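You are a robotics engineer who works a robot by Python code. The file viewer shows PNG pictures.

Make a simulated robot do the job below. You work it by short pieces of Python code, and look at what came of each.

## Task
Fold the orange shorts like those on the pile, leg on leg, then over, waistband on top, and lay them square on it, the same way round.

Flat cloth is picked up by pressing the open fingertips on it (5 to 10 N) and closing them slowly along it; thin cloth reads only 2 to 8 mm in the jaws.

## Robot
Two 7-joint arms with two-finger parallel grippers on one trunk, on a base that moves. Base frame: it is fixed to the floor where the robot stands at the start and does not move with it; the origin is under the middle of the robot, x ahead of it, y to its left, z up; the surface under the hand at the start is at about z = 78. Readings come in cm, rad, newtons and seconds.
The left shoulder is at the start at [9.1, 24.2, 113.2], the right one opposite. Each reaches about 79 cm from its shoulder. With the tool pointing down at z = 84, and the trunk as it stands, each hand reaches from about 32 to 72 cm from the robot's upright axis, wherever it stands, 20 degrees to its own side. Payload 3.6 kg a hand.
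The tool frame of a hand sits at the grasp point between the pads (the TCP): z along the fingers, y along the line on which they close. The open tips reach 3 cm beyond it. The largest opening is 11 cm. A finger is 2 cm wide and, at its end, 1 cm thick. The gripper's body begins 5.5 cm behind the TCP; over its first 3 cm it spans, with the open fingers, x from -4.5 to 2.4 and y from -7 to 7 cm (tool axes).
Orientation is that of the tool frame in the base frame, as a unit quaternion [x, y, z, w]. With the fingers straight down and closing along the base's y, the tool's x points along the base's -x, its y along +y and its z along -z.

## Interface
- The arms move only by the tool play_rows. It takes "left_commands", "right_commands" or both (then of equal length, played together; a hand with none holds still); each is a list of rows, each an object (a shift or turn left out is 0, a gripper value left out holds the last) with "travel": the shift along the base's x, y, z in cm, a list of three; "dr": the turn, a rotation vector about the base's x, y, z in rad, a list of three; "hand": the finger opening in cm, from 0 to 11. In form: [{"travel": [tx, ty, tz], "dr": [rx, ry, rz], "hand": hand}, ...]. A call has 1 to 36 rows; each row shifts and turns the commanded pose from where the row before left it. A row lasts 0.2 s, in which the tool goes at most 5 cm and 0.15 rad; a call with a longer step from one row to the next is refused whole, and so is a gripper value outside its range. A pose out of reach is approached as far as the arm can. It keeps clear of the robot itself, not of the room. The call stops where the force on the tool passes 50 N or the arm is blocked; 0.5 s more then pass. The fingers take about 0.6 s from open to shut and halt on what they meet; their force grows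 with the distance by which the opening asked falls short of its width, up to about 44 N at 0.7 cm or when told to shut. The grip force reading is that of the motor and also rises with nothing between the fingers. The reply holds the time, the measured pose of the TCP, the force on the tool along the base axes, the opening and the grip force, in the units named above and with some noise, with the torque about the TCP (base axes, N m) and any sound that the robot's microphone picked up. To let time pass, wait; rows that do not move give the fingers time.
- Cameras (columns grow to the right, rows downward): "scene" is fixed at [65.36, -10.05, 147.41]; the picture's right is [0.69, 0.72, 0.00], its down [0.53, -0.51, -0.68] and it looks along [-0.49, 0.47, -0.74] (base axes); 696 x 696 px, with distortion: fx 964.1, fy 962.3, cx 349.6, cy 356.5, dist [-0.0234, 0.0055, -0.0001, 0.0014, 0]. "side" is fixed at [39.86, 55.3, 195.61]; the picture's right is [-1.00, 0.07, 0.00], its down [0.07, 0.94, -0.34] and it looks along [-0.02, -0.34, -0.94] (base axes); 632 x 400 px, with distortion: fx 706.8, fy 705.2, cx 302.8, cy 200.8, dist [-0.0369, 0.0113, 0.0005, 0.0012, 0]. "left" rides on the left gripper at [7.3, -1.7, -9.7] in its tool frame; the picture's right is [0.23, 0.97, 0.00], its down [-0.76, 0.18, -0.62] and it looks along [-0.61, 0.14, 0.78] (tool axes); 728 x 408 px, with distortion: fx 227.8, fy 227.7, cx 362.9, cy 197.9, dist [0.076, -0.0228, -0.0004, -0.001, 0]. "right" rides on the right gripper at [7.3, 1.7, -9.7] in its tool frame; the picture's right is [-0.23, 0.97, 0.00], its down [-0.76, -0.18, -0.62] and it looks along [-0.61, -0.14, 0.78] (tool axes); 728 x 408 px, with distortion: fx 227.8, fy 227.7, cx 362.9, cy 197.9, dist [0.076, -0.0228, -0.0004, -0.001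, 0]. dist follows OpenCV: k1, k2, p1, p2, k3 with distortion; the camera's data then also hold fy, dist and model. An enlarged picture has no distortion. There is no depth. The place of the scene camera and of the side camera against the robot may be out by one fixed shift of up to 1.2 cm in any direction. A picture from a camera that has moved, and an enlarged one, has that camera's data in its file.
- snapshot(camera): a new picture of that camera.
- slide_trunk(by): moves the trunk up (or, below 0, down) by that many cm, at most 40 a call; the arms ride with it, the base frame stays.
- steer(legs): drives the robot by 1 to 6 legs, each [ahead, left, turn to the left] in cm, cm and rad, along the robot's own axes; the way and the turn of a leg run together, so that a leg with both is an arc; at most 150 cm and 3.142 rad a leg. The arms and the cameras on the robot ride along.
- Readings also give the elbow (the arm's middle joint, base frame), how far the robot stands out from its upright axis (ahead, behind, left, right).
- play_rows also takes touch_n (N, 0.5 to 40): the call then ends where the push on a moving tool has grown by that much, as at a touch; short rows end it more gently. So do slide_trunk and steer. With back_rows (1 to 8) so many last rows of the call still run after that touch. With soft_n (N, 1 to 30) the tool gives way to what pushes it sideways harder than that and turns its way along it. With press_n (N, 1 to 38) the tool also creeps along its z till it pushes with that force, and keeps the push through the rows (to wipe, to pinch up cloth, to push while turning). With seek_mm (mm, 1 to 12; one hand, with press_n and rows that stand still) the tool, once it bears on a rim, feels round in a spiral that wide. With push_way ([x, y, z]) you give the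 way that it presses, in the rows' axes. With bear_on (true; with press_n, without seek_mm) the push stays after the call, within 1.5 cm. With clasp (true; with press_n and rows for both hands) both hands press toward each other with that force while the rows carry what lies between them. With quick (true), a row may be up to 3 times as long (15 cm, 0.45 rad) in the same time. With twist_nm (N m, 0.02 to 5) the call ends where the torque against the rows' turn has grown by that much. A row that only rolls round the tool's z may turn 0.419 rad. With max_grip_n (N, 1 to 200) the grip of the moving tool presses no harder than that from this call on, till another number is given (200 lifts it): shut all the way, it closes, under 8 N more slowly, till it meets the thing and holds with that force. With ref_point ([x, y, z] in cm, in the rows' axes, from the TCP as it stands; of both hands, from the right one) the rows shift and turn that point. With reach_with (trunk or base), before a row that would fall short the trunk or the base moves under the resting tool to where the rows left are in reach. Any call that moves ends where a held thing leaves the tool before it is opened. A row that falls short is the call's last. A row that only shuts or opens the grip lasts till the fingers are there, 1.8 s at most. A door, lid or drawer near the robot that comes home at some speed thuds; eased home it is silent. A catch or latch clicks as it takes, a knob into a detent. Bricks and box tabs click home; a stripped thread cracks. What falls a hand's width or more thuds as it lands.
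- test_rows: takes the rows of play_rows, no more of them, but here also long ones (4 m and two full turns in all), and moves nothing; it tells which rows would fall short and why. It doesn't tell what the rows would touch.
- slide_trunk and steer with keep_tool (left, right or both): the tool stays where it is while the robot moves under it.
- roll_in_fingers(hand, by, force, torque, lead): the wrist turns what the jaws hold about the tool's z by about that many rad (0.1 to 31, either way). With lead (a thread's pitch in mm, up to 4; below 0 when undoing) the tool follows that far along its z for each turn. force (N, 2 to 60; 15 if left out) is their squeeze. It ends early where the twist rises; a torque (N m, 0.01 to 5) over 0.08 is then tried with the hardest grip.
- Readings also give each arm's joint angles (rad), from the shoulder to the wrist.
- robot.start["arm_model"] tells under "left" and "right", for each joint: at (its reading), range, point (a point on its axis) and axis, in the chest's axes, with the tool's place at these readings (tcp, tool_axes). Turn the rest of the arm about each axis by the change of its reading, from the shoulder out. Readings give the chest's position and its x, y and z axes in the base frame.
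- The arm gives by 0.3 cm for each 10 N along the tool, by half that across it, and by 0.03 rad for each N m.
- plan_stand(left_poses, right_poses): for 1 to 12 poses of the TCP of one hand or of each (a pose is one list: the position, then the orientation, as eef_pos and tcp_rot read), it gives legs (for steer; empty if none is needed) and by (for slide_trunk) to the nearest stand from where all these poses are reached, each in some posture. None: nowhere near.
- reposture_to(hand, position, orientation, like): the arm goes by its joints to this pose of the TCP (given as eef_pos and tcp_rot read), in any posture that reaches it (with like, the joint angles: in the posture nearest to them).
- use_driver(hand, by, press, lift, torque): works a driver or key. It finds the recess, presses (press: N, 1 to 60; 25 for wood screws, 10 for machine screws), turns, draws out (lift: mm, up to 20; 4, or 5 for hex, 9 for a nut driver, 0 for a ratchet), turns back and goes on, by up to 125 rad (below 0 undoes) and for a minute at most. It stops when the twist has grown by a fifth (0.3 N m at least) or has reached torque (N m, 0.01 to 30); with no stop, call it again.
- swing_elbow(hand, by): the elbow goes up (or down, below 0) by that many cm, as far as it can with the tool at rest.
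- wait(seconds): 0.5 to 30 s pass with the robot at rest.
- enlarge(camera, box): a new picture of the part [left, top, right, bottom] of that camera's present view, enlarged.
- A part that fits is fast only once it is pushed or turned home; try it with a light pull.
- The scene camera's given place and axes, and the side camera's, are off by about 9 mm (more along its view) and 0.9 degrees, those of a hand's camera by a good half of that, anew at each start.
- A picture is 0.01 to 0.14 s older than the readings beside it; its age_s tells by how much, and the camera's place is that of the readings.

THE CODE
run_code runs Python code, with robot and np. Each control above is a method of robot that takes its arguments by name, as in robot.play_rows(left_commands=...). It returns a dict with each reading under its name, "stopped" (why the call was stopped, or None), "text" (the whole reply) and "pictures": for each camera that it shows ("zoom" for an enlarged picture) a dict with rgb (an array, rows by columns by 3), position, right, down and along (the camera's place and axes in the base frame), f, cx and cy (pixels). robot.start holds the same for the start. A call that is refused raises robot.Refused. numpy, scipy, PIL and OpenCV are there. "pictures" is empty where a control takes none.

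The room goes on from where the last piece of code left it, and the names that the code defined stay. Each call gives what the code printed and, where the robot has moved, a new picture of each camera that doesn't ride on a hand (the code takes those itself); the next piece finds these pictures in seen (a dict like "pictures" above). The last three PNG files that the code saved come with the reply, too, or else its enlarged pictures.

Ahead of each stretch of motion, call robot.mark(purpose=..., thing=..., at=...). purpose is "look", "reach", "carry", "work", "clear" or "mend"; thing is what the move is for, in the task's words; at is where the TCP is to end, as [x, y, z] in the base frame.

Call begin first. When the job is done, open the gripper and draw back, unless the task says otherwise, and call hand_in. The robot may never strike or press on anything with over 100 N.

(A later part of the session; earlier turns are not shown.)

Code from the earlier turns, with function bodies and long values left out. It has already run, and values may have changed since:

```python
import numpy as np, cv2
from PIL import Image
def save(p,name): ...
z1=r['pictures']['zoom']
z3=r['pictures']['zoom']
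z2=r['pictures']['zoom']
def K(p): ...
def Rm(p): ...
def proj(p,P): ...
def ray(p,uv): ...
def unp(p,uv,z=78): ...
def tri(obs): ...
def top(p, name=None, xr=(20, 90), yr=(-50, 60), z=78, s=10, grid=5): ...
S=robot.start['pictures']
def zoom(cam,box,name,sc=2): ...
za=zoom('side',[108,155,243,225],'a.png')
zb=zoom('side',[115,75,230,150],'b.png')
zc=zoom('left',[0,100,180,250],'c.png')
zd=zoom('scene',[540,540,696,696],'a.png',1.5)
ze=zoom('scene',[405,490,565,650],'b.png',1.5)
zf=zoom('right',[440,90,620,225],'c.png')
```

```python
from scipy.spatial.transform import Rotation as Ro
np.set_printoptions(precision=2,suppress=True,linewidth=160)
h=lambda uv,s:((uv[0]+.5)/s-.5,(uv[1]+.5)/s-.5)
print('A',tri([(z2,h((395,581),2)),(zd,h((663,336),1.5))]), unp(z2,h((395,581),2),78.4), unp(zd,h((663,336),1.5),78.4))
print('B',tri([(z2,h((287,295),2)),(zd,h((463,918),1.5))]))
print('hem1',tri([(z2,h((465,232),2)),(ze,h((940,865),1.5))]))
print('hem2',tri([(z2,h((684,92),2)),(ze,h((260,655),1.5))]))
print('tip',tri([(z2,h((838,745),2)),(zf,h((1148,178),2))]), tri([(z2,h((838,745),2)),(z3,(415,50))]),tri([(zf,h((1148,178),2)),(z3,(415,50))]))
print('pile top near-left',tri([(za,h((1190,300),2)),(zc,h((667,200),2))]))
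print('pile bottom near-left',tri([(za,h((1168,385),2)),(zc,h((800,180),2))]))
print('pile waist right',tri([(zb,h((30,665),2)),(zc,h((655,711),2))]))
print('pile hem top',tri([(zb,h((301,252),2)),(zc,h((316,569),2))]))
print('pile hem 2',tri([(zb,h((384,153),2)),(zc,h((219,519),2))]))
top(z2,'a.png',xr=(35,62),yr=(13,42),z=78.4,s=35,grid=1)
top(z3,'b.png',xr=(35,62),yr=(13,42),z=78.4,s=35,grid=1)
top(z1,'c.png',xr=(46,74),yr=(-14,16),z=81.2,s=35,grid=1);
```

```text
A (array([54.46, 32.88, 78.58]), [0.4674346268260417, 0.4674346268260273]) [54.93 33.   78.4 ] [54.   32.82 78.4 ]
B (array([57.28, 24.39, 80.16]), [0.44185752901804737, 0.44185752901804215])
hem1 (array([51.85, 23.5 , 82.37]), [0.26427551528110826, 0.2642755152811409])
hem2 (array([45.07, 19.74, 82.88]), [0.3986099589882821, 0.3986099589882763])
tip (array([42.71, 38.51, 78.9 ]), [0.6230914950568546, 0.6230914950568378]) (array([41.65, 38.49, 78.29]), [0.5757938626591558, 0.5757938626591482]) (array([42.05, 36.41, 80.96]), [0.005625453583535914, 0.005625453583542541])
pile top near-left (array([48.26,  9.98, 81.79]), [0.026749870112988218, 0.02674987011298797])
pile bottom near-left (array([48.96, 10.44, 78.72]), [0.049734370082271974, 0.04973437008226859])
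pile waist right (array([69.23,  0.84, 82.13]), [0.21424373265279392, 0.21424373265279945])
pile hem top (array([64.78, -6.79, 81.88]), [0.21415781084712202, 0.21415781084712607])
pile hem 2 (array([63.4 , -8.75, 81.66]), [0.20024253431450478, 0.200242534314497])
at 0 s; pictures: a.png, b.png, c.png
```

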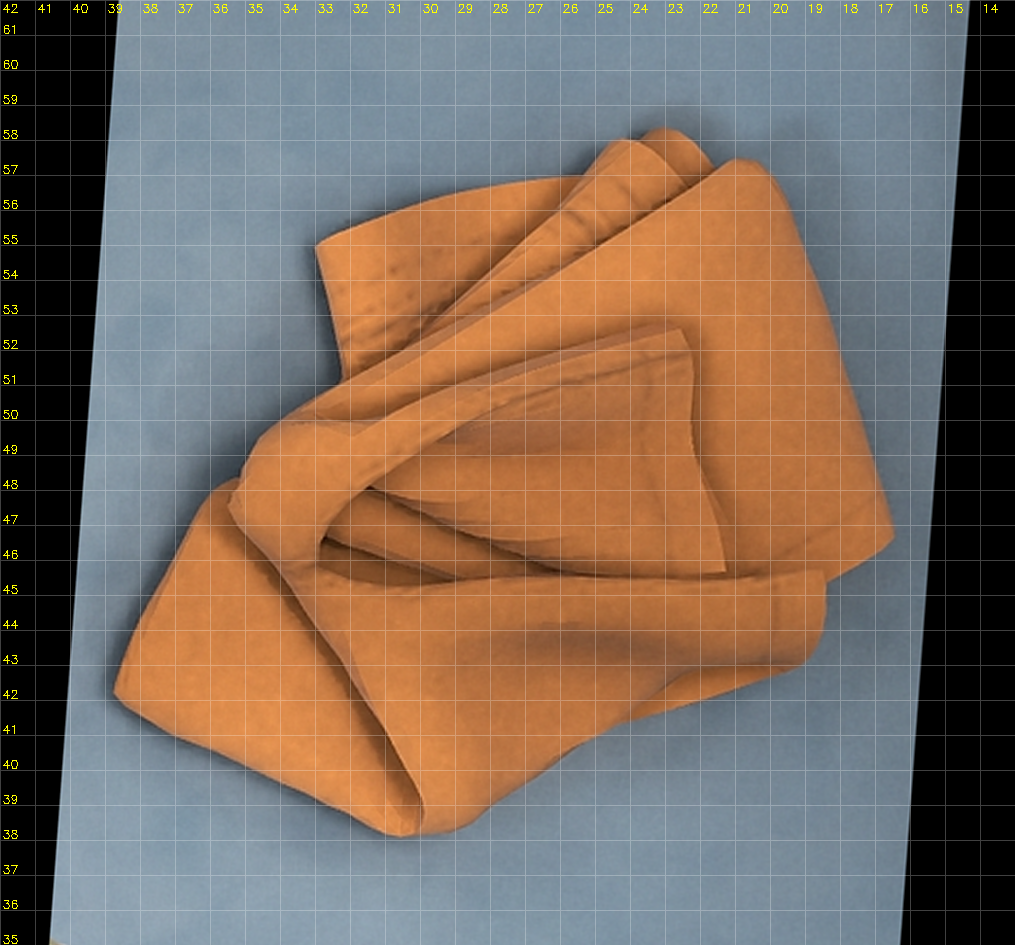

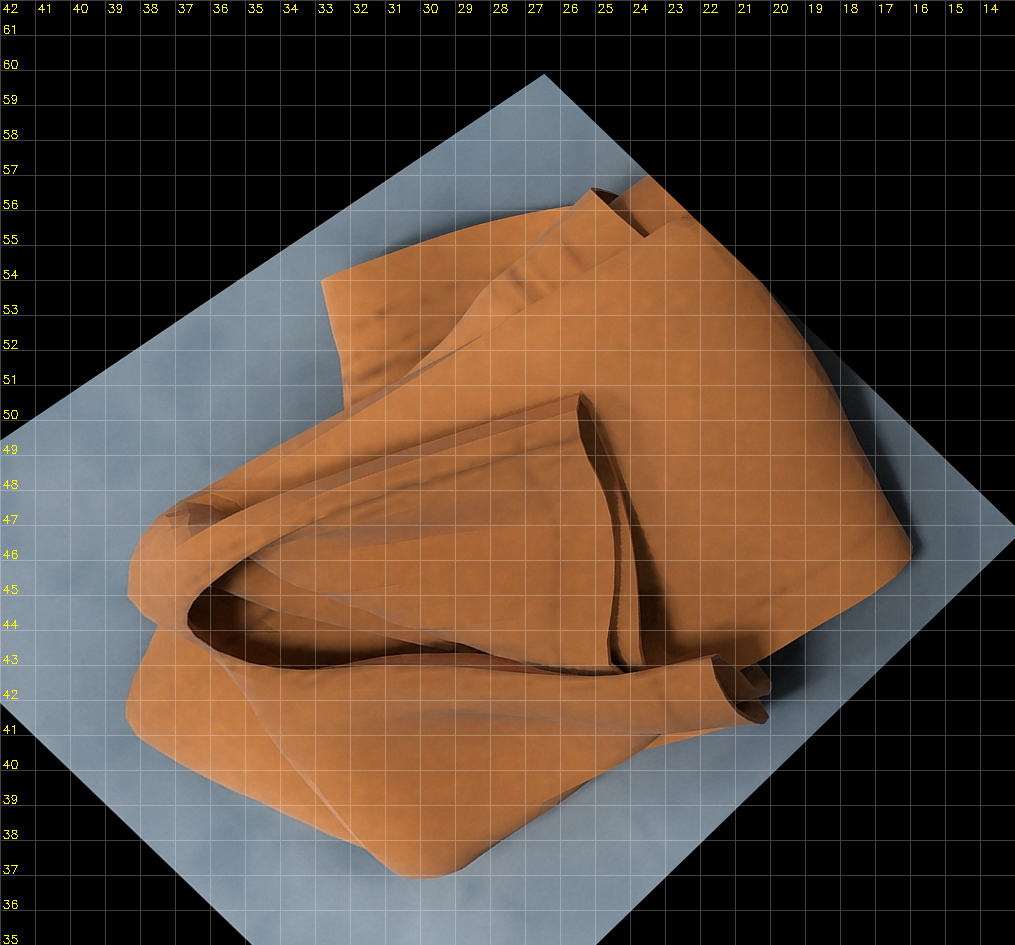

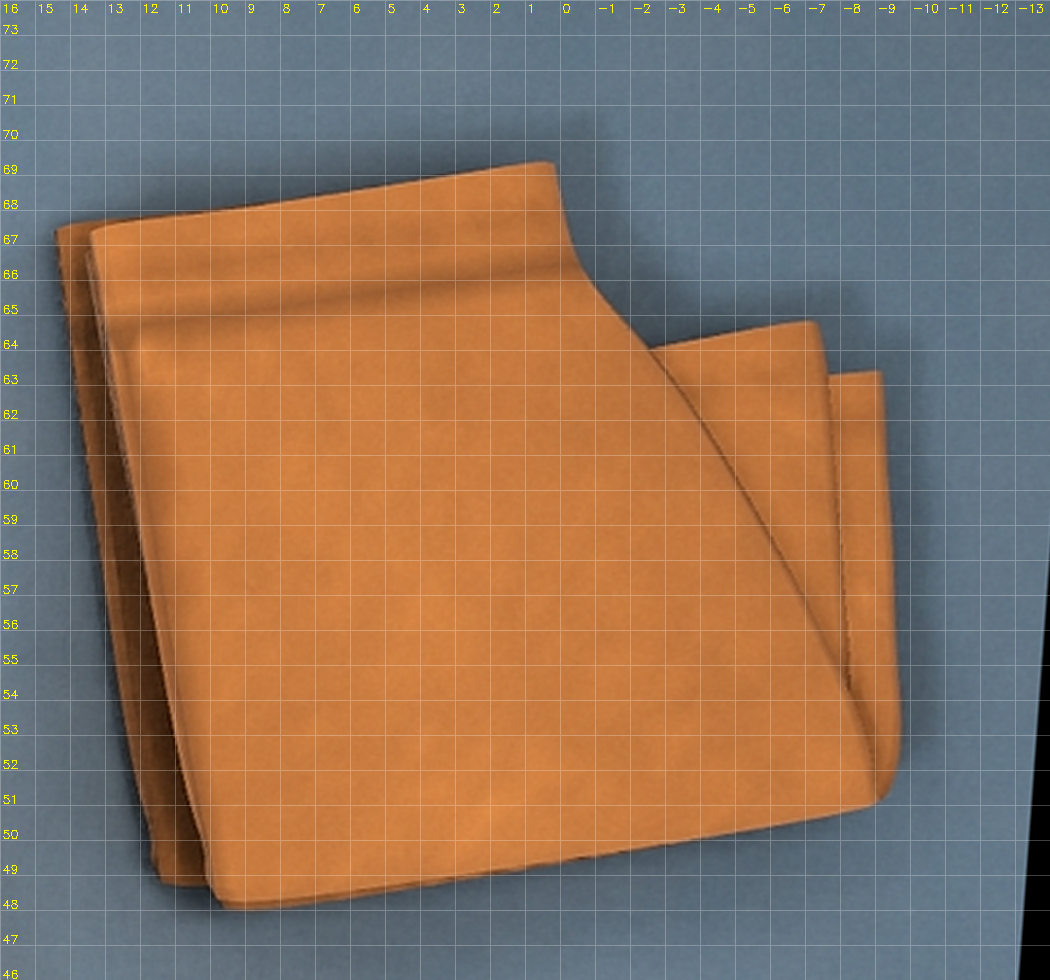

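```python
from scipy.spatial.transform import Slerp
from scipy.interpolate import PchipInterpolator
R0=Ro.from_quat([0,1,0,0])
def ori(yaw=0,fwd=0,left=0):
    # yaw about z (deg); then lean the fingers' way to +x by fwd and to +y by left
    return Ro.from_rotvec([np.radians(left),0,0])*Ro.from_rotvec([0,-np.radians(fwd),0])*Ro.from_rotvec([0,0,np.radians(yaw)])*R0
ST={'r':robot.start}
def pose(hd):
    r=ST['r']; return np.array(r[hd+'_eef_pos'],float),Ro.from_quat(r[hd+'_tcp_rot'])
def show(r,keys=('eef_pos','contact_force','finger_gap','gripper_force','joint angles','elbow')):
    ST['r']=r
    print('t',r['time'],'stopped',r['stopped'],'base',r.get('robot x, y, heading'))
    for hd in('left','right'):
        M=Ro.from_quat(r[hd+'_tcp_rot']).as_matrix()
        print(' ',hd,*[f"{k}={r.get(hd+'_'+k)}" for k in keys],'zax',M[:,2],'xax',M[:,0])
def path(hd,wps,n,start=None):
    # wps: (u in 0..1, pos or None, rot or None, hand or None); smooth through the points
    p0,q0=start or pose(hd)
    up=[0]+[w[0] for w in wps if w[1] is not None]; P=[p0]+[np.array(w[1],float) for w in wps if w[1] is not None]
    uq=[0]+[w[0] for w in wps if w[2] is not None]; Q=[q0]+[w[2] for w in wps if w[2] is not None]
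    uh=[0]+[w[0] for w in wps if w[3] is not None]; H=[ST['r'][hd+'_finger_gap']]+[w[3] for w in wps if w[3] is not None]
    if up[-1]<1: up.append(1);P.append(P[-1])
    if uq[-1]<1: uq.append(1);Q.append(Q[-1])
    t=np.linspace(0,1,n+1); u=0.5*t+0.5*(3*t*t-2*t**3); u=np.clip(u,0,1)
    pp=PchipInterpolator(up,np.array(P))(u); qq=Slerp(uq,Ro.concatenate(Q))(u)
    rows=[]
    for i in range(n):
        row={'travel':[float(a) for a in pp[i+1]-pp[i]],'dr':[float(a) for a in (qq[i+1]*qq[i].inv()).as_rotvec()]}
        if len(H)>1: row['hand']=float(np.clip(np.interp(u[i+1],uh,H),0,11))
        rows.append(row)
    return rows
def mx(rows): return round(max(np.linalg.norm(r['travel']) for r in rows),2), round(max(np.linalg.norm(r['dr']) for r in rows),3)
PL=lambda p,q:[float(a) for a in list(p)+list(q.as_quat())]
L=[PL((54,31,81),ori(-75)),PL((40,35,125),ori(-90)),PL((30,41,116),ori(-90)),PL((61,44,81),ori(-82))]
Rr=[PL((30,16,116),ori(90)),PL((63,20,81),ori(98))]
print(robot.plan_stand(left_poses=L,right_poses=Rr)['text'])
print(robot.plan_stand(left_poses=[PL((58,44,81),ori(8)),PL((58,32,97),ori(8)),PL((61,20,82),ori(8))],right_poses=[PL((29,45,81),ori(8)),PL((30,27,100),ori(8)),PL((33,9,82),ori(8))])['text'])
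print(robot.test_rows(left_commands=path('left',[(1,(54,31,81),ori(-75),4)],14))['text'])
```

```text
legs: [[0.0, 30.0, 0.0]]
by: -10.0
legs: None
by: None
every row is in reach
at 0 s; pictures: scene, side
```

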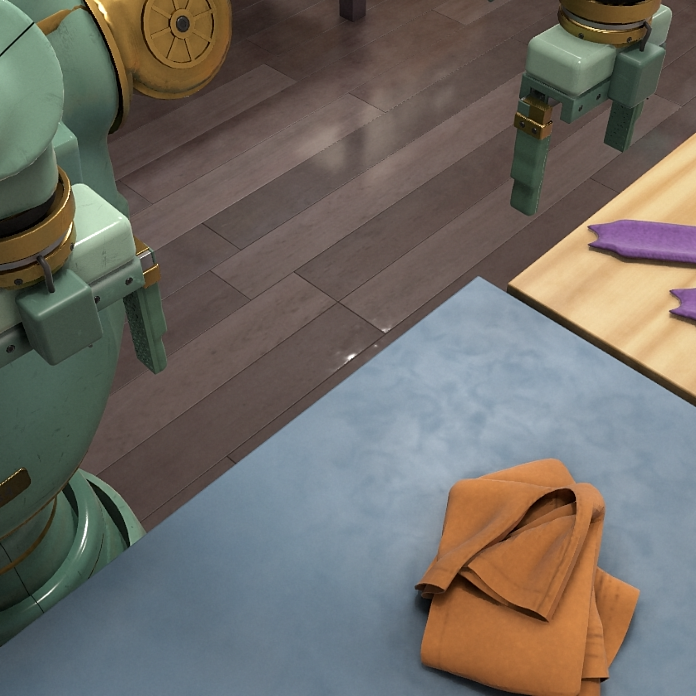

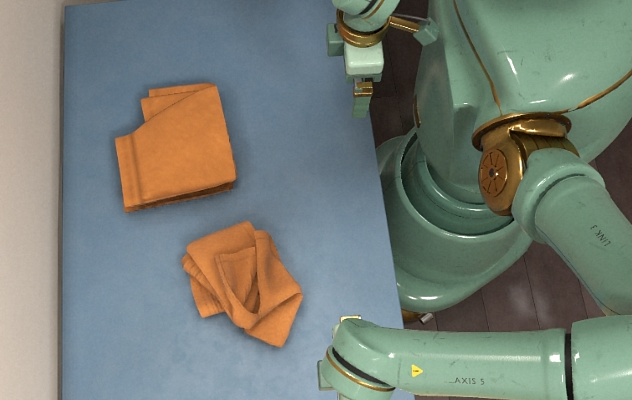

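```python
import time
def ps(name,L,Rr):
    t=time.time(); r=robot.plan_stand(left_poses=[PL(*a) for a in L],right_poses=[PL(*a) for a in Rr]); print(name,r['text'].replace('\n',' '),round(time.time()-t,1))
def lay(W,th):
    u=np.array([np.cos(np.radians(th)),np.sin(np.radians(th)),0]);v=np.array([-u[1],u[0],0])
    return lambda a,b,z=81: np.array([W[0],W[1],z])-a*u+b*v
f=lay((62,32),8)
ps('R far/L near',[(f(30,18),ori(8)),(f(30,0,100),ori(8)),(f(30,-18),ori(8))],[(f(3,12),ori(8)),(f(3,0,94),ori(8)),(f(3,-12),ori(8))])
ps('R far/L near lean',[(f(30,18),ori(8)),(f(30,0,100),ori(8)),(f(30,-18),ori(8,0,-30))],[(f(3,12),ori(8,30)),(f(3,0,94),ori(8,30)),(f(3,-12),ori(8,30))])
ps('L far/R near lean',[(f(3,12),ori(8,25)),(f(3,0,94),ori(8,25)),(f(3,-12),ori(8,25))],[(f(30,18),ori(8,20)),(f(30,0,100),ori(8,20)),(f(30,-18),ori(8,20))])
for th in (90,70):
    f=lay((48,49),th)
    ps(f'th{th} flip',[(f(3,12),ori(-90+th-90)),(f(3,0,94),ori(th-180)),(f(3,-12),ori(th-180))],[(f(30,18),ori(th)),(f(30,0,100),ori(th)),(f(30,-18),ori(th))])
    ps(f'th{th} lay Lnear',[(f(34,12,116),ori(th-90)),(f(0,12),ori(th-90))],[(f(34,-12,116),ori(th-90,30)),(f(0,-12),ori(th-90,30))])
    ps(f'th{th} lay Lfar',[(f(34,-12,116),ori(th-90,30)),(f(0,-12),ori(th-90,30))],[(f(34,12,116),ori(th-90)),(f(0,12),ori(th-90))])
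```

```text
R far/L near legs: None by: None 0.2
R far/L near lean legs: [[7.5, 7.5, 0.0], [0.0, 0.0, 1.047]] by: 10.0 0.3
L far/R near lean legs: [[-7.5, 37.5, 0.0], [0.0, 0.0, -0.262]] by: -10.0 0.3
th90 flip legs: [[0.0, 7.5, 0.0], [0.0, 0.0, 0.262]] by: -10.0 0.2
th90 lay Lnear legs: [[0.0, 22.5, 0.0], [0.0, 0.0, 0.262]] by: -10.0 0.2
th90 lay Lfar legs: None by: None 0.2
th70 flip legs: [[7.5, 7.5, 0.0], [0.0, 0.0, 0.262]] by: 10.0 0.4
th70 lay Lnear legs: [[0.0, 22.5, 0.0], [0.0, 0.0, 0.524]] by: -10.0 0.2
th70 lay Lfar legs: None by: None 0.2
at 0 s; pictures: scene, side
```

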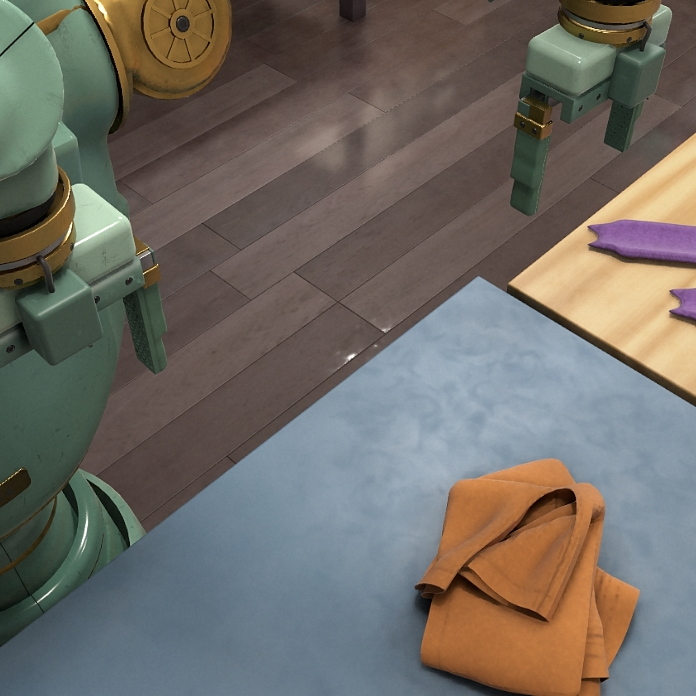

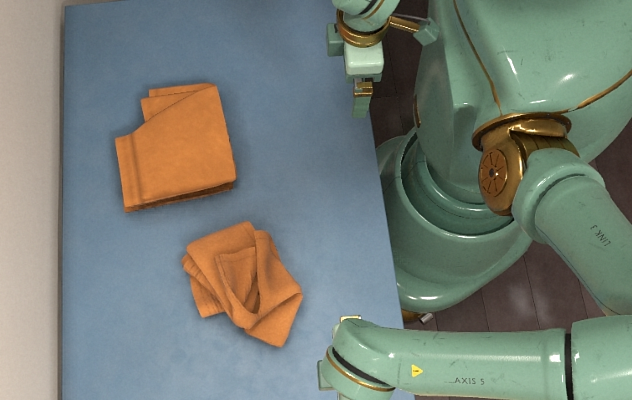

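```python
AM=robot.start['arm_model']
def rotm(a,t):
    Kx=np.array([[0,-a[2],a[1]],[a[2],0,-a[0]],[-a[1],a[0],0]]);return np.eye(3)+np.sin(t)*Kx+(1-np.cos(t))*Kx@Kx
def fk(hd,q,ch):
    m=AM[hd];R=ch[1].copy();t=ch[0].copy();pts=[];axs=[]
    for i in range(7):
        a=np.array(m['axis'][i]);a=a/np.linalg.norm(a);p=np.array(m['point'][i])
        pts.append(R@p+t);axs.append(R@a)
        Ri=rotm(a,q[i]-m['at'][i]); t=t+R@(p-Ri@p); R=R@Ri
    return R@np.array(m['tcp'])+t,R@np.array(m['tool_axes']).T,np.array(pts),np.array(axs)
ch0=(np.array(robot.start['chest position'],float),np.array(robot.start['chest axes'],float).T)
for hd in('left','right'):
    p,Rr_,pts,_=fk(hd,robot.start[hd+'_joint angles'],ch0);print(p,Rr_[:,2],pts[3])
def chest(x,y,yaw,dz=0):
    Z=rotm(np.array([0,0,1.]),np.radians(yaw));return (Z@(ch0[0]+[.17,0,dz])+[x,y,0],Z@ch0[1])
def ik(hd,p,q,ch,q0,it=80):
    q0=np.array(q0,float);rg=np.array(AM[hd]['range']);Rt=q.as_matrix()
    for _ in range(it):
        pp,RR,pts,axs=fk(hd,q0,ch)
        e=np.r_[(np.array(p)-pp)/20,Ro.from_matrix(Rt@RR.T).as_rotvec()]
        if np.linalg.norm(e)<2e-3: break
        J=np.r_[np.cross(axs,pp-pts).T/20,axs.T]
        d=J.T@np.linalg.solve(J@J.T+0.01*np.eye(6),e); d*=min(1,0.3/np.abs(d).max())
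        q0=np.clip(q0+d,rg[:,0]+.03,rg[:,1]-.03)
    return q0,np.linalg.norm(e),np.r_[pts,[pp]]
def chain(pts):
    return np.concatenate([np.linspace(pts[a],pts[b],10) for a,b in((1,3),(3,5),(5,7))])
def sols(hd,p,q,ch,n=12):
    rs=np.random.RandomState(0);rg=np.array(AM[hd]['range']);out=[]
    for k in range(n):
        s=ik(hd,p,q,ch,rs.uniform(rg[:,0],rg[:,1])*0.7+0.3*np.array(AM[hd]['at']))
        if s[1]<5e-3 and s[2][3][2]>90: out.append(s)
    return out
f=lay((61,31.5),10)
for st in [(-4,27,0),(-5,33,0),(-5,33,-12),(-5,38,-15),(-5,38,-25)]:
    ch=chest(*st);txt=''
    for pl,pr in [((f(3,12),ori(8,15)),(f(30,18),ori(8,10))),((f(3,-12),ori(8,15)),(f(30,-18),ori(8,10))),((f(0,12),ori(-82)),(f(0,-12),ori(98,10)))]:
        a=sols('left',*pl,ch);b=sols('right',*pr,ch)
        ds=[np.linalg.norm(chain(x[2])[:,None]-chain(y[2])[None],axis=-1).min() for x in a for y in b]
        txt+=f' | {len(a)} {len(b)} '+(f'{min(ds):.0f}..{max(ds):.0f}' if ds else '-')
    print(st,txt)
```

```text
[ 32.73  46.65 103.22] [-0. -0. -1.] [  5.85  48.55 132.6 ]
[ 28.49   3.37 106.21] [ 0.01  0.   -1.  ] [ 39.06 -23.38 122.22]
(-4, 27, 0)  | 8 3 3..20 | 0 6 - | 7 3 24..24
(-5, 33, 0)  | 9 5 2..21 | 0 6 - | 7 4 24..24
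(-5, 33, -12)  | 4 3 16..21 | 7 5 23..24 | 8 0 -
(-5, 38, -15)  | 4 4 19..23 | 0 6 - | 7 0 -
(-5, 38, -25)  | 6 0 - | 7 5 22..26 | 9 0 -
at 0 s; pictures: none, as the robot has not moved
```

```python
robot.mark(purpose='reach',thing='orange shorts (waistband corner)',at=[54.2,30.0,81.0])
r=robot.steer(legs=[[-4,28,0]]); show(r)
rows=path('left',[(0.6,(49,42,96),None,None),(1,(54.2,30,88),ori(25),4.2)],17); print(mx(rows))
t=robot.test_rows(left_commands=rows)['text']; print(t)
if 'every row' in t and r['stopped'] is None:
    r=robot.play_rows(left_commands=rows); show(r)
    pl=robot.snapshot(camera='left')['pictures']['left']
    za=zoom('left',[250,60,480,260],'a.png',1.5)
    zb=zoom('scene',[480,420,696,696],'b.png',1.5)
```

```text
t 3.0 stopped None base [-4.1, 27.55, 0.005]
  left eef_pos=[28.52, 74.06, 103.2] contact_force=[-0.1, -0.1, 0.2] finger_gap=11.0 gripper_force=0.0 joint angles=[0.494, 2.29, -0.492, 2.142, 2.52, -1.361, 0.552] elbow=[1.61, 75.8, 132.6] zax [-0.01 -0.   -1.  ] xax [-1.   -0.01  0.01]
  right eef_pos=[24.44, 30.75, 106.17] contact_force=[0.0, 0.1, -0.1] finger_gap=11.0 gripper_force=0.0 joint angles=[2.04, 0.065, -1.353, 2.07, -1.894, 2.014, -1.758] elbow=[35.1, 4.02, 122.22] zax [ 0.  0. -1.] xax [-1.    0.01 -0.  ]
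(np.float64(4.51), np.float64(0.031))
left hand would fall short: row 10, 11, 12, 13, 14, 15, 16, 17 (row 10: joint 1, 2 at its end (1 is at the shoulder); short by 1.3 cm and 0.017 rad; another posture of the arm reaches the last pose; with reach_with the robot looks for a place from which the rows are in reach)
at 3 s; pictures: scene, side
```

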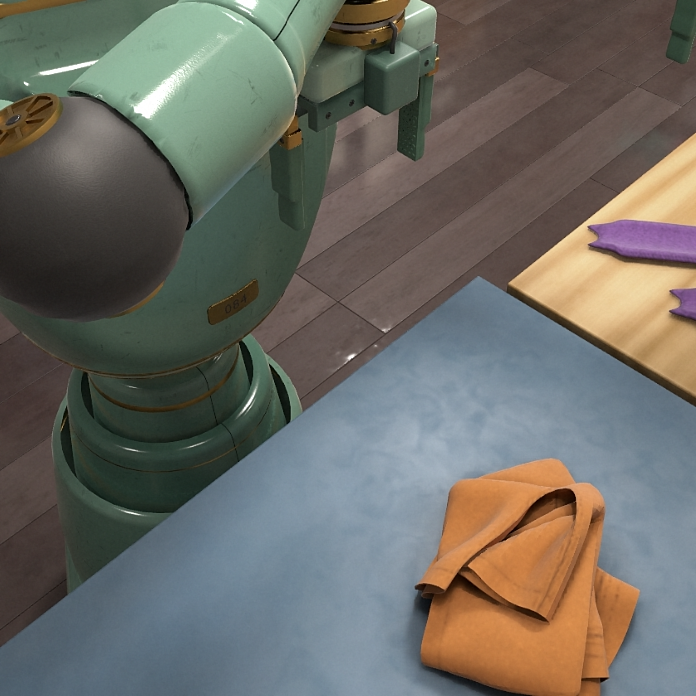

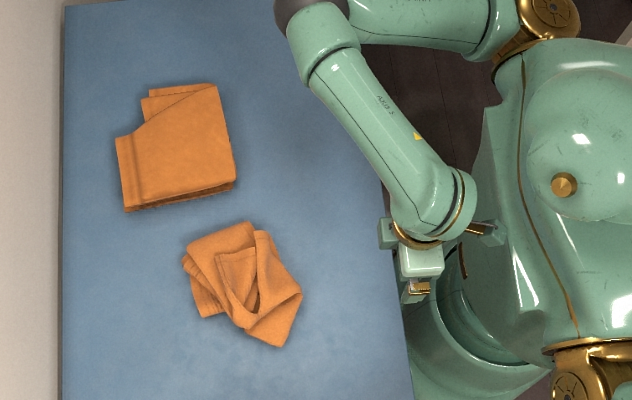

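```python
def chnow():
    r=ST['r'];return (np.array(r['chest position'],float),np.array(r['chest axes'],float).T)
ch=chnow();print(ch)
qc=np.array(ST['r']['left_joint angles'])
ss=sols('left',(54.2,31,92),ori(25),ch,60)
ss.sort(key=lambda s:np.abs(s[0]-qc).sum())
for s in ss[:25]:
    tr=np.array([fk('left',qc+(s[0]-qc)*u,ch)[0] for u in np.linspace(0,1,11)])
    print(s[0],s[2][3],'d',round(np.abs(s[0]-qc).sum(),1),'mid',tr[5],'zmin',tr[:,2].min().round(1))
```

```text
(array([  3.08,  27.27, 113.57]), array([[ 0.98, -0.  ,  0.2 ],
       [ 0.  ,  1.  ,  0.  ],
       [-0.2 ,  0.  ,  0.98]]))
[ 1.98  0.1  -2.04  1.16  2.4  -1.5   1.82] [ 35.77  52.03 118.61] d 7.7 mid [43.21 58.   86.58] zmin 85.9
[ 1.54  0.13 -1.24  1.16  1.99 -2.17  2.16] [ 35.58  52.79 106.89] d 7.9 mid [43.26 65.37 87.55] zmin 86.1
[ 1.51  0.12 -1.19  1.16  1.98 -2.22  2.18] [ 35.43  52.54 106.19] d 7.9 mid [43.26 65.63 87.61] zmin 86.0
[ 1.48  0.1  -1.13  1.16  1.96 -2.28  2.2 ] [ 35.24  52.17 105.38] d 7.9 mid [43.3  65.92 87.69] zmin 86.0
[ 1.46  0.1  -1.09  1.16  1.94 -2.31  2.21] [ 35.12  51.92 104.91] d 7.9 mid [43.33 66.09 87.73] zmin 86.0
[ 1.44  0.09 -1.06  1.16  1.93 -2.35  2.22] [ 35.01  51.69 104.47] d 7.9 mid [43.34 66.22 87.77] zmin 86.0
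[ 1.37  0.04 -0.92  1.16  1.89 -2.49  2.27] [ 34.44  50.49 102.75] d 8.0 mid [43.48 66.75 87.95] zmin 86.0
[ 1.26 -0.07 -0.67  1.16  1.84 -2.79  2.39] [ 33.1   47.55 100.07] d 8.2 mid [43.74 67.45 88.37] zmin 86.1
[ 1.26 -0.07 -0.67  1.16  1.84 -2.79  2.39] [ 33.09  47.54 100.07] d 8.2 mid [43.74 67.45 88.37] zmin 86.1
[ 1.25 -0.09 -0.64  1.16  1.84 -2.83  2.41] [32.9  47.09 99.79] d 8.3 mid [43.76 67.52 88.44] zmin 86.1
[ 1.25 -0.09 -0.64  1.16  1.84 -2.83  2.41] [32.9  47.09 99.79] d 8.3 mid [43.76 67.52 88.44] zmin 86.1
[ 1.96  0.11 -1.99  1.16 -1.67  1.54 -2.2 ] [ 35.86  52.33 118.01] d 16.0 mid [60.7  61.28 99.37] zmin 91.6
[ 2.21 -0.1  -2.54  1.16 -0.92  1.18 -2.31] [ 33.82  46.67 124.33] d 16.0 mid [60.09 56.08 90.91] zmin 89.6
[ 1.76  0.16 -1.62  1.16 -2.14  1.83 -2.28] [ 36.17  53.59 112.61] d 16.2 mid [ 59.83  61.94 103.68] zmin 91.5
[ 1.68  0.16 -1.49  1.16 -2.31  1.95 -2.34] [ 36.06  53.59 110.59] d 16.3 mid [ 59.36  61.69 104.97] zmin 91.3
[ 1.65  0.16 -1.44  1.16 -2.38  1.99 -2.37] [ 36.    53.52 109.83] d 16.4 mid [ 59.16  61.53 105.43] zmin 91.2
[ 1.56  0.14 -1.28  1.16 -2.61  2.14 -2.48] [ 35.68  52.99 107.46] d 16.6 mid [ 58.5   60.89 106.66] zmin 90.8
[ 1.53  0.13 -1.23  1.16 -2.69  2.18 -2.51] [ 35.55  52.75 106.75] d 16.7 mid [ 58.29  60.65 106.98] zmin 90.7
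[ 1.48  0.11 -1.13  1.16 -2.83  2.27 -2.59] [ 35.26  52.19 105.44] d 16.9 mid [ 57.85  60.13 107.54] zmin 90.5
at 3 s; pictures: none, as the robot has not moved
```

```python
s=ik('left',(52,36,101),ori(25),ch,[2.0,0.2,-1.8,1.3,2.3,-1.7,1.8]);print(s[0],s[1],s[2][3])
tr=np.array([fk('left',qc+(s[0]-qc)*u,ch)[0] for u in np.linspace(0,1,9)]);print(tr)
if tr[:,2].min()>90:
    robot.mark(purpose='reach',thing='orange shorts (waistband corner)',at=[54.2,30.0,81.0])
    r=robot.reposture_to(hand='left',position=[52,36,101],orientation=[float(a) for a in ori(25).as_quat()],like=[float(a) for a in s[0]]); show(r)
    pl0=robot.snapshot(camera='left')['pictures']['left']
    rows=path('left',[(1,(54.2,30,87),ori(25),4.2)],7); print(mx(rows))
    t=robot.test_rows(left_commands=rows)['text']; print(t)
    if 'every row' in t and r['stopped'] is None:
        r=robot.play_rows(left_commands=rows); show(r)
        pl=robot.snapshot(camera='left')['pictures']['left']
        za=zoom('left',[250,60,480,260],'a.png',1.5)
        zb=zoom('scene',[480,420,696,696],'b.png',1.5)
```

```text
[ 2.09  0.32 -1.84  1.38  2.45 -1.77  1.98] 0.0003926121968778072 [ 34.1   58.67 122.03]
[[ 28.47  74.   103.22]
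 [ 30.16  74.22  99.77]
 [ 33.34  71.84  96.08]
 [ 37.55  67.04  93.38]
 [ 41.93  60.5   92.32]
 [ 45.65  53.24  92.9 ]
 [ 48.37  46.28  94.71]
 [ 50.34  40.43  97.39]
 [ 51.99  36.   101.  ]]
t 6.6 stopped None base [-4.1, 27.55, 0.005]
  left eef_pos=[52.08, 36.03, 100.94] contact_force=[0.0, 0.0, 0.1] finger_gap=11.0 gripper_force=0.1 joint angles=[2.082, 0.316, -1.84, 1.374, 2.449, -1.78, 1.988] elbow=[34.12, 58.6, 121.91] zax [-0.    0.01 -1.  ] xax [-0.91 -0.42 -0.  ]
  right eef_pos=[24.41, 30.75, 106.16] contact_force=[0.1, 0.6, 0.2] finger_gap=11.0 gripper_force=0.0 joint angles=[2.039, 0.065, -1.354, 2.07, -1.895, 2.012, -1.758] elbow=[35.1, 4.02, 122.22] zax [ 0.  0. -1.] xax [-1.    0.01 -0.  ]
(np.float64(2.73), np.float64(0.001))
every row is in reach
t 9.0 stopped None base [-4.1, 27.55, 0.005]
  left eef_pos=[54.1, 29.95, 87.04] contact_force=[-0.1, -0.1, 0.3] finger_gap=4.16 gripper_force=0.1 joint angles=[1.784, 0.101, -1.861, 1.114, 2.176, -1.564, 1.887] elbow=[36.2, 51.9, 112.9] zax [ 0.   -0.01 -1.  ] xax [-0.91 -0.42  0.  ]
  right eef_pos=[24.44, 30.74, 106.17] contact_force=[0.0, 0.1, 0.3] finger_gap=11.0 gripper_force=0.1 joint angles=[2.039, 0.065, -1.354, 2.07, -1.895, 2.012, -1.758] elbow=[35.1, 4.02, 122.22] zax [ 0.  0. -1.] xax [-1.    0.01 -0.  ]
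at 9 s; pictures: scene, side, a.png, b.png
```

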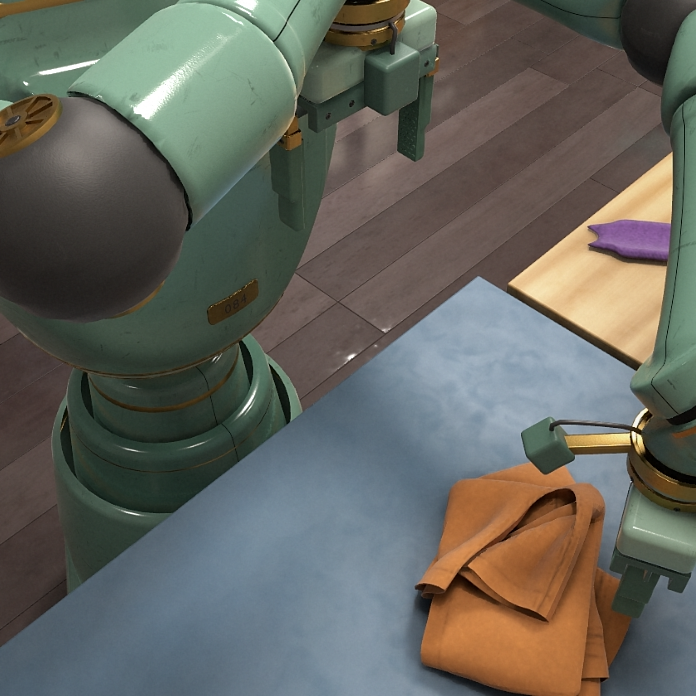

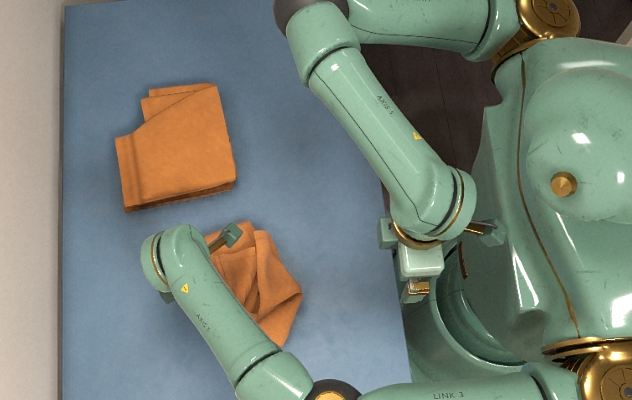

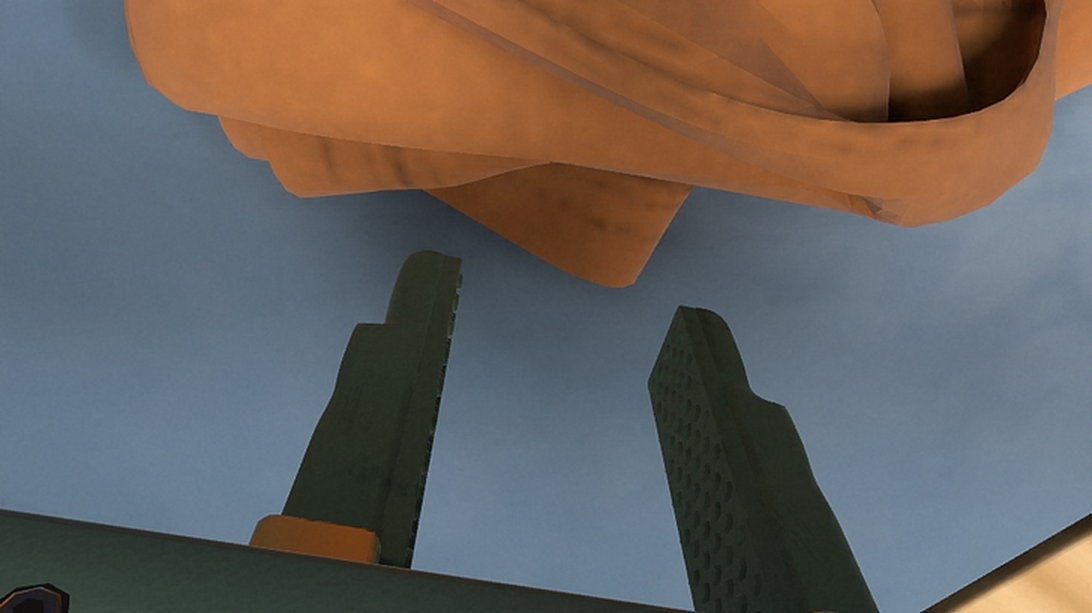

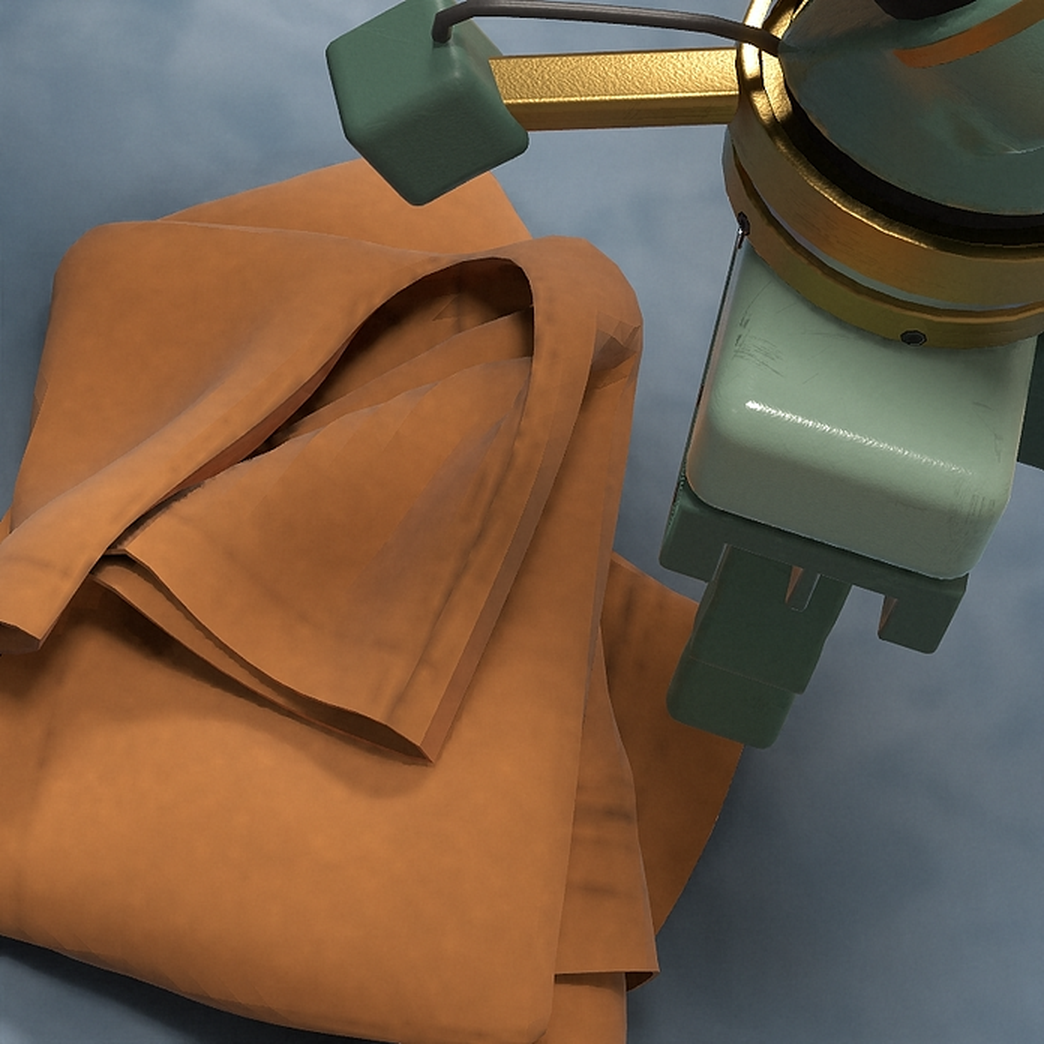

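```python
def tips(p,q,g):
    return [np.array(p)+q.apply([[-1,s*g/2,3],[1,s*g/2,3],[1,s*(g/2+1),3],[-1,s*(g/2+1),3]]) for s in(-1,1)]
def over(z,polys,name,sc=1.5,pts=()):
    im=np.array(Image.fromarray(z['rgb']).resize((int(z['rgb'].shape[1]*sc),int(z['rgb'].shape[0]*sc)),Image.LANCZOS))
    for P,c in polys:
        uv=(proj(z,P)+.5)*sc-.5; cv2.polylines(im,[np.round(uv).astype(np.int32)],True,c,1,cv2.LINE_AA)
    for P,c in pts:
        uv=(proj(z,np.array([P]))[0]+.5)*sc-.5; cv2.circle(im,tuple(int(round(a)) for a in uv),4,c,1,cv2.LINE_AA)
    Image.fromarray(im).save(name)
p,q=pose('left')
pol=[(t,(255,255,0)) for t in tips(p,q,4.16)]+[(t,(0,255,255)) for t in tips((54.1,29.95,81.3),q,4.16)]
over(za,pol,'a.png');over(zb,pol,'b.png')
print(unp(za,h((634,286),1.5),78.4),tri([(za,h((634,286),1.5)),(zd,h((663,336),1.5))]))
print('B',tri([(za,h((300,197),1.5)),(zd,h((463,918),1.5))]),tri([(za,h((300,197),1.5)),(z2,h((287,295),2))]))
top(pl0,'c.png',xr=(35,62),yr=(13,42),z=78.4,s=35,grid=1);
```

```text
[54.14 33.35 78.4 ] (array([54.05, 33.13, 78.34]), [0.24329185223131128, 0.24329185223129995])
B (array([56.9 , 24.57, 79.74]), [0.14998106536867875, 0.14998106536867284]) (array([57.77, 24.39, 78.66]), [0.2902455639404783, 0.2902455639404755])
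at 9 s; pictures: a.png, b.png, c.png
```

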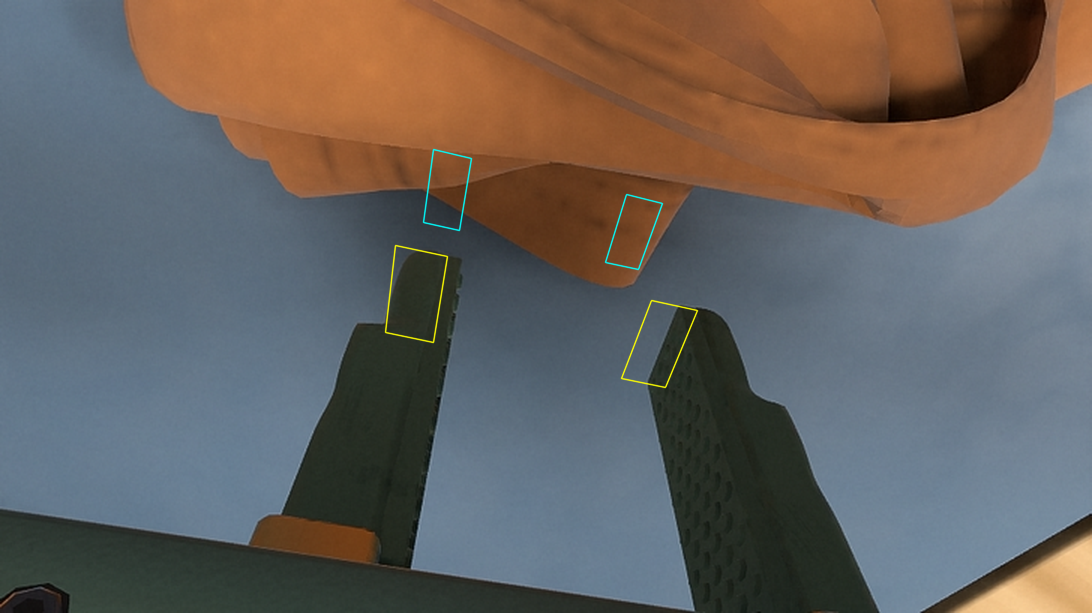

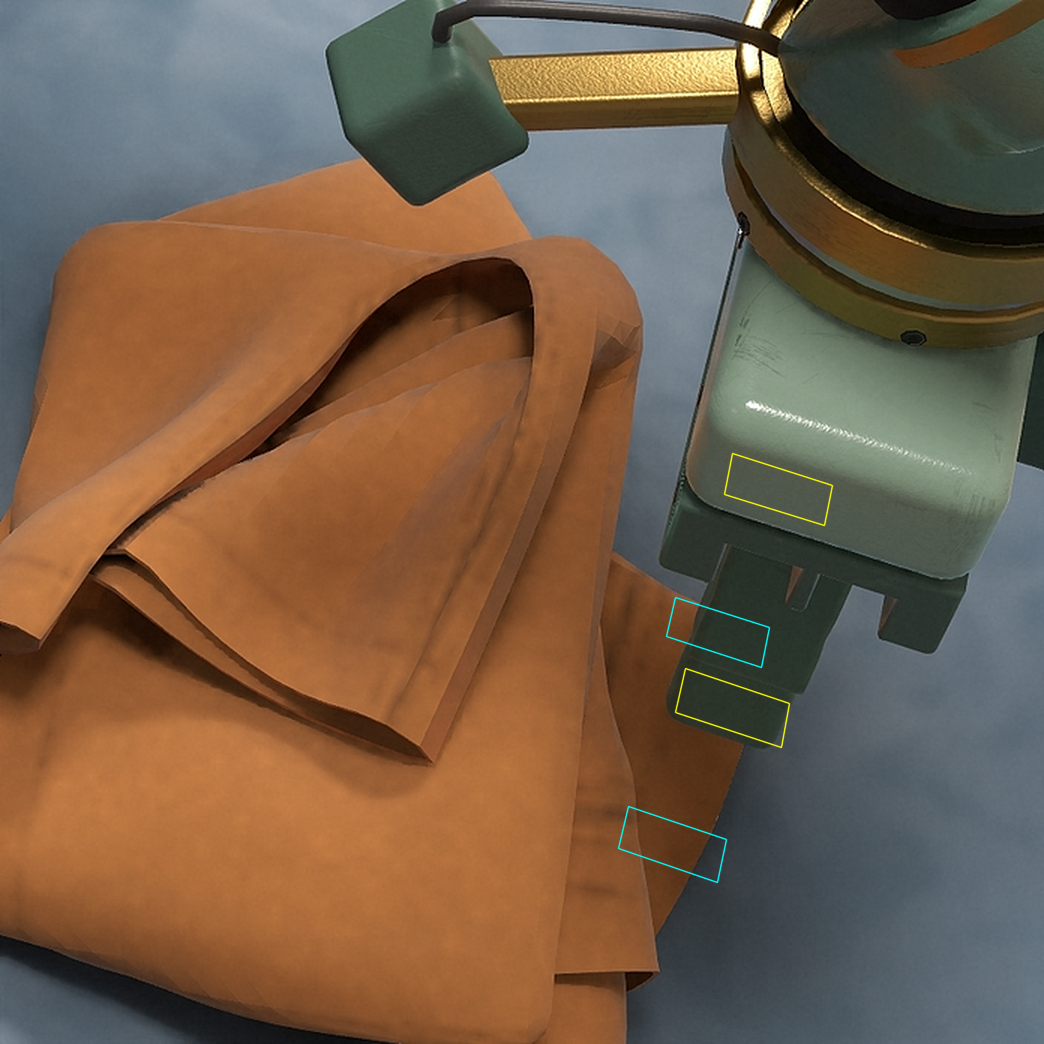

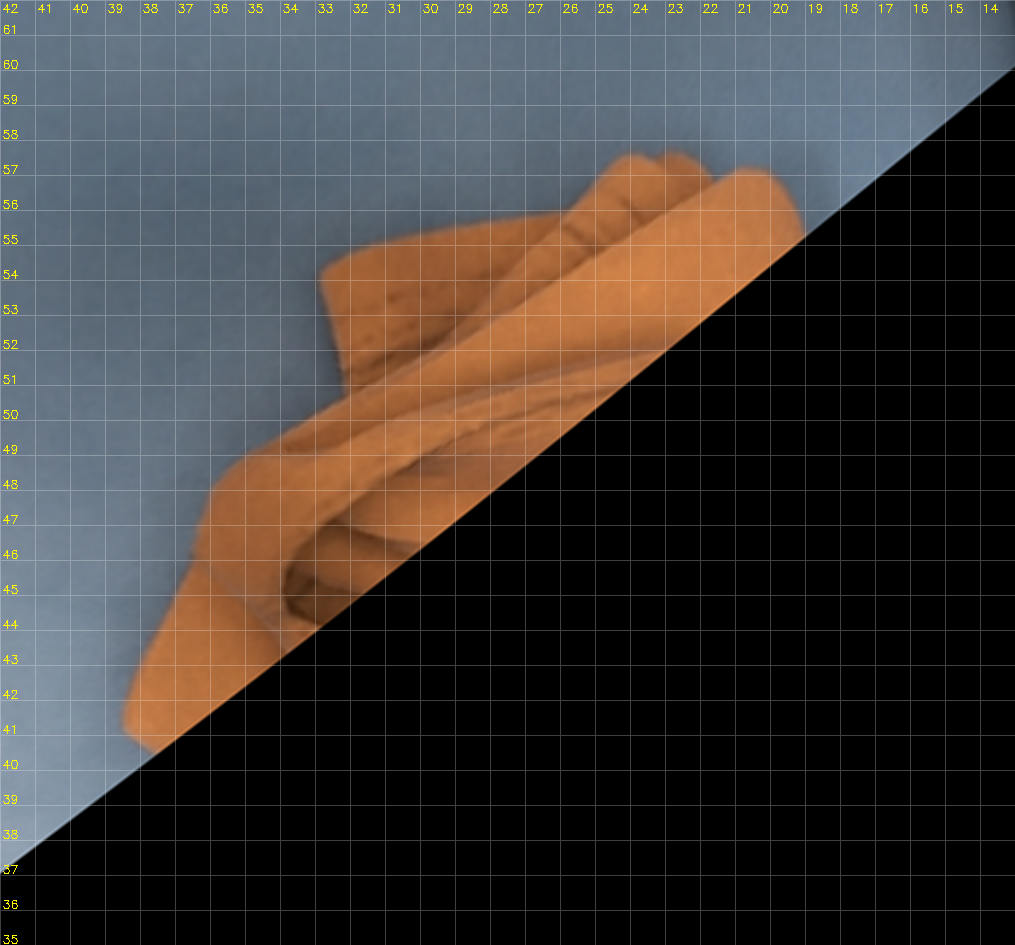

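```python
robot.mark(purpose='reach',thing='orange shorts (waistband corner)',at=[54.1,30.2,81.2])
r=robot.play_rows(left_commands=path('left',[(0.4,(54.1,30.2,84),ori(22),3.8),(1,(54.1,30.2,80.2),ori(22),3.8)],10),touch_n=3); show(r); print(r['text'][:300])
zb=zoom('scene',[540,520,696,696],'b.png',1.3)
za=zoom('left',[280,100,460,240],'a.png',1.5)
```

```text
t 12.4 stopped stopped in row 10 (left hand): the force on the tool changed by as much as was asked; the commanded pose now lies on the row's line, as far along as the tool got base [-4.1, 27.55, 0.005]
  left eef_pos=[54.11, 30.22, 80.85] contact_force=[0.3, 0.1, 1.8] finger_gap=3.88 gripper_force=0.1 joint angles=[1.653, 0.065, -1.868, 1.012, 2.068, -1.491, 1.765] elbow=[35.9, 50.83, 108.8] zax [-0.  0. -1.] xax [-0.93 -0.37  0.  ]
  right eef_pos=[24.41, 30.73, 106.18] contact_force=[-0.1, 0.1, -0.5] finger_gap=11.0 gripper_force=0.1 joint angles=[2.039, 0.065, -1.354, 2.07, -1.895, 2.012, -1.758] elbow=[35.1, 4.02, 122.22] zax [ 0.01  0.   -1.  ] xax [-1.    0.01 -0.01]
time: 12.4
left_eef_pos: [54.11, 30.22, 80.85]
left_tcp_rot: [-0.19, 0.982, 0.001, -0.002]
left_contact_force: [0.3, 0.1, 1.8]
left_wrist_torque: [0.02, 0.04, 0.02]
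left_finger_gap: 3.88
left_gripper_force: 0.1
left_joint angles: [1.653, 0.065, -1.868, 1.012, 2.068, -1.491, 1.765]
left_elbow: [35.9,
at 12 s; pictures: scene, side, b.png, a.png
```

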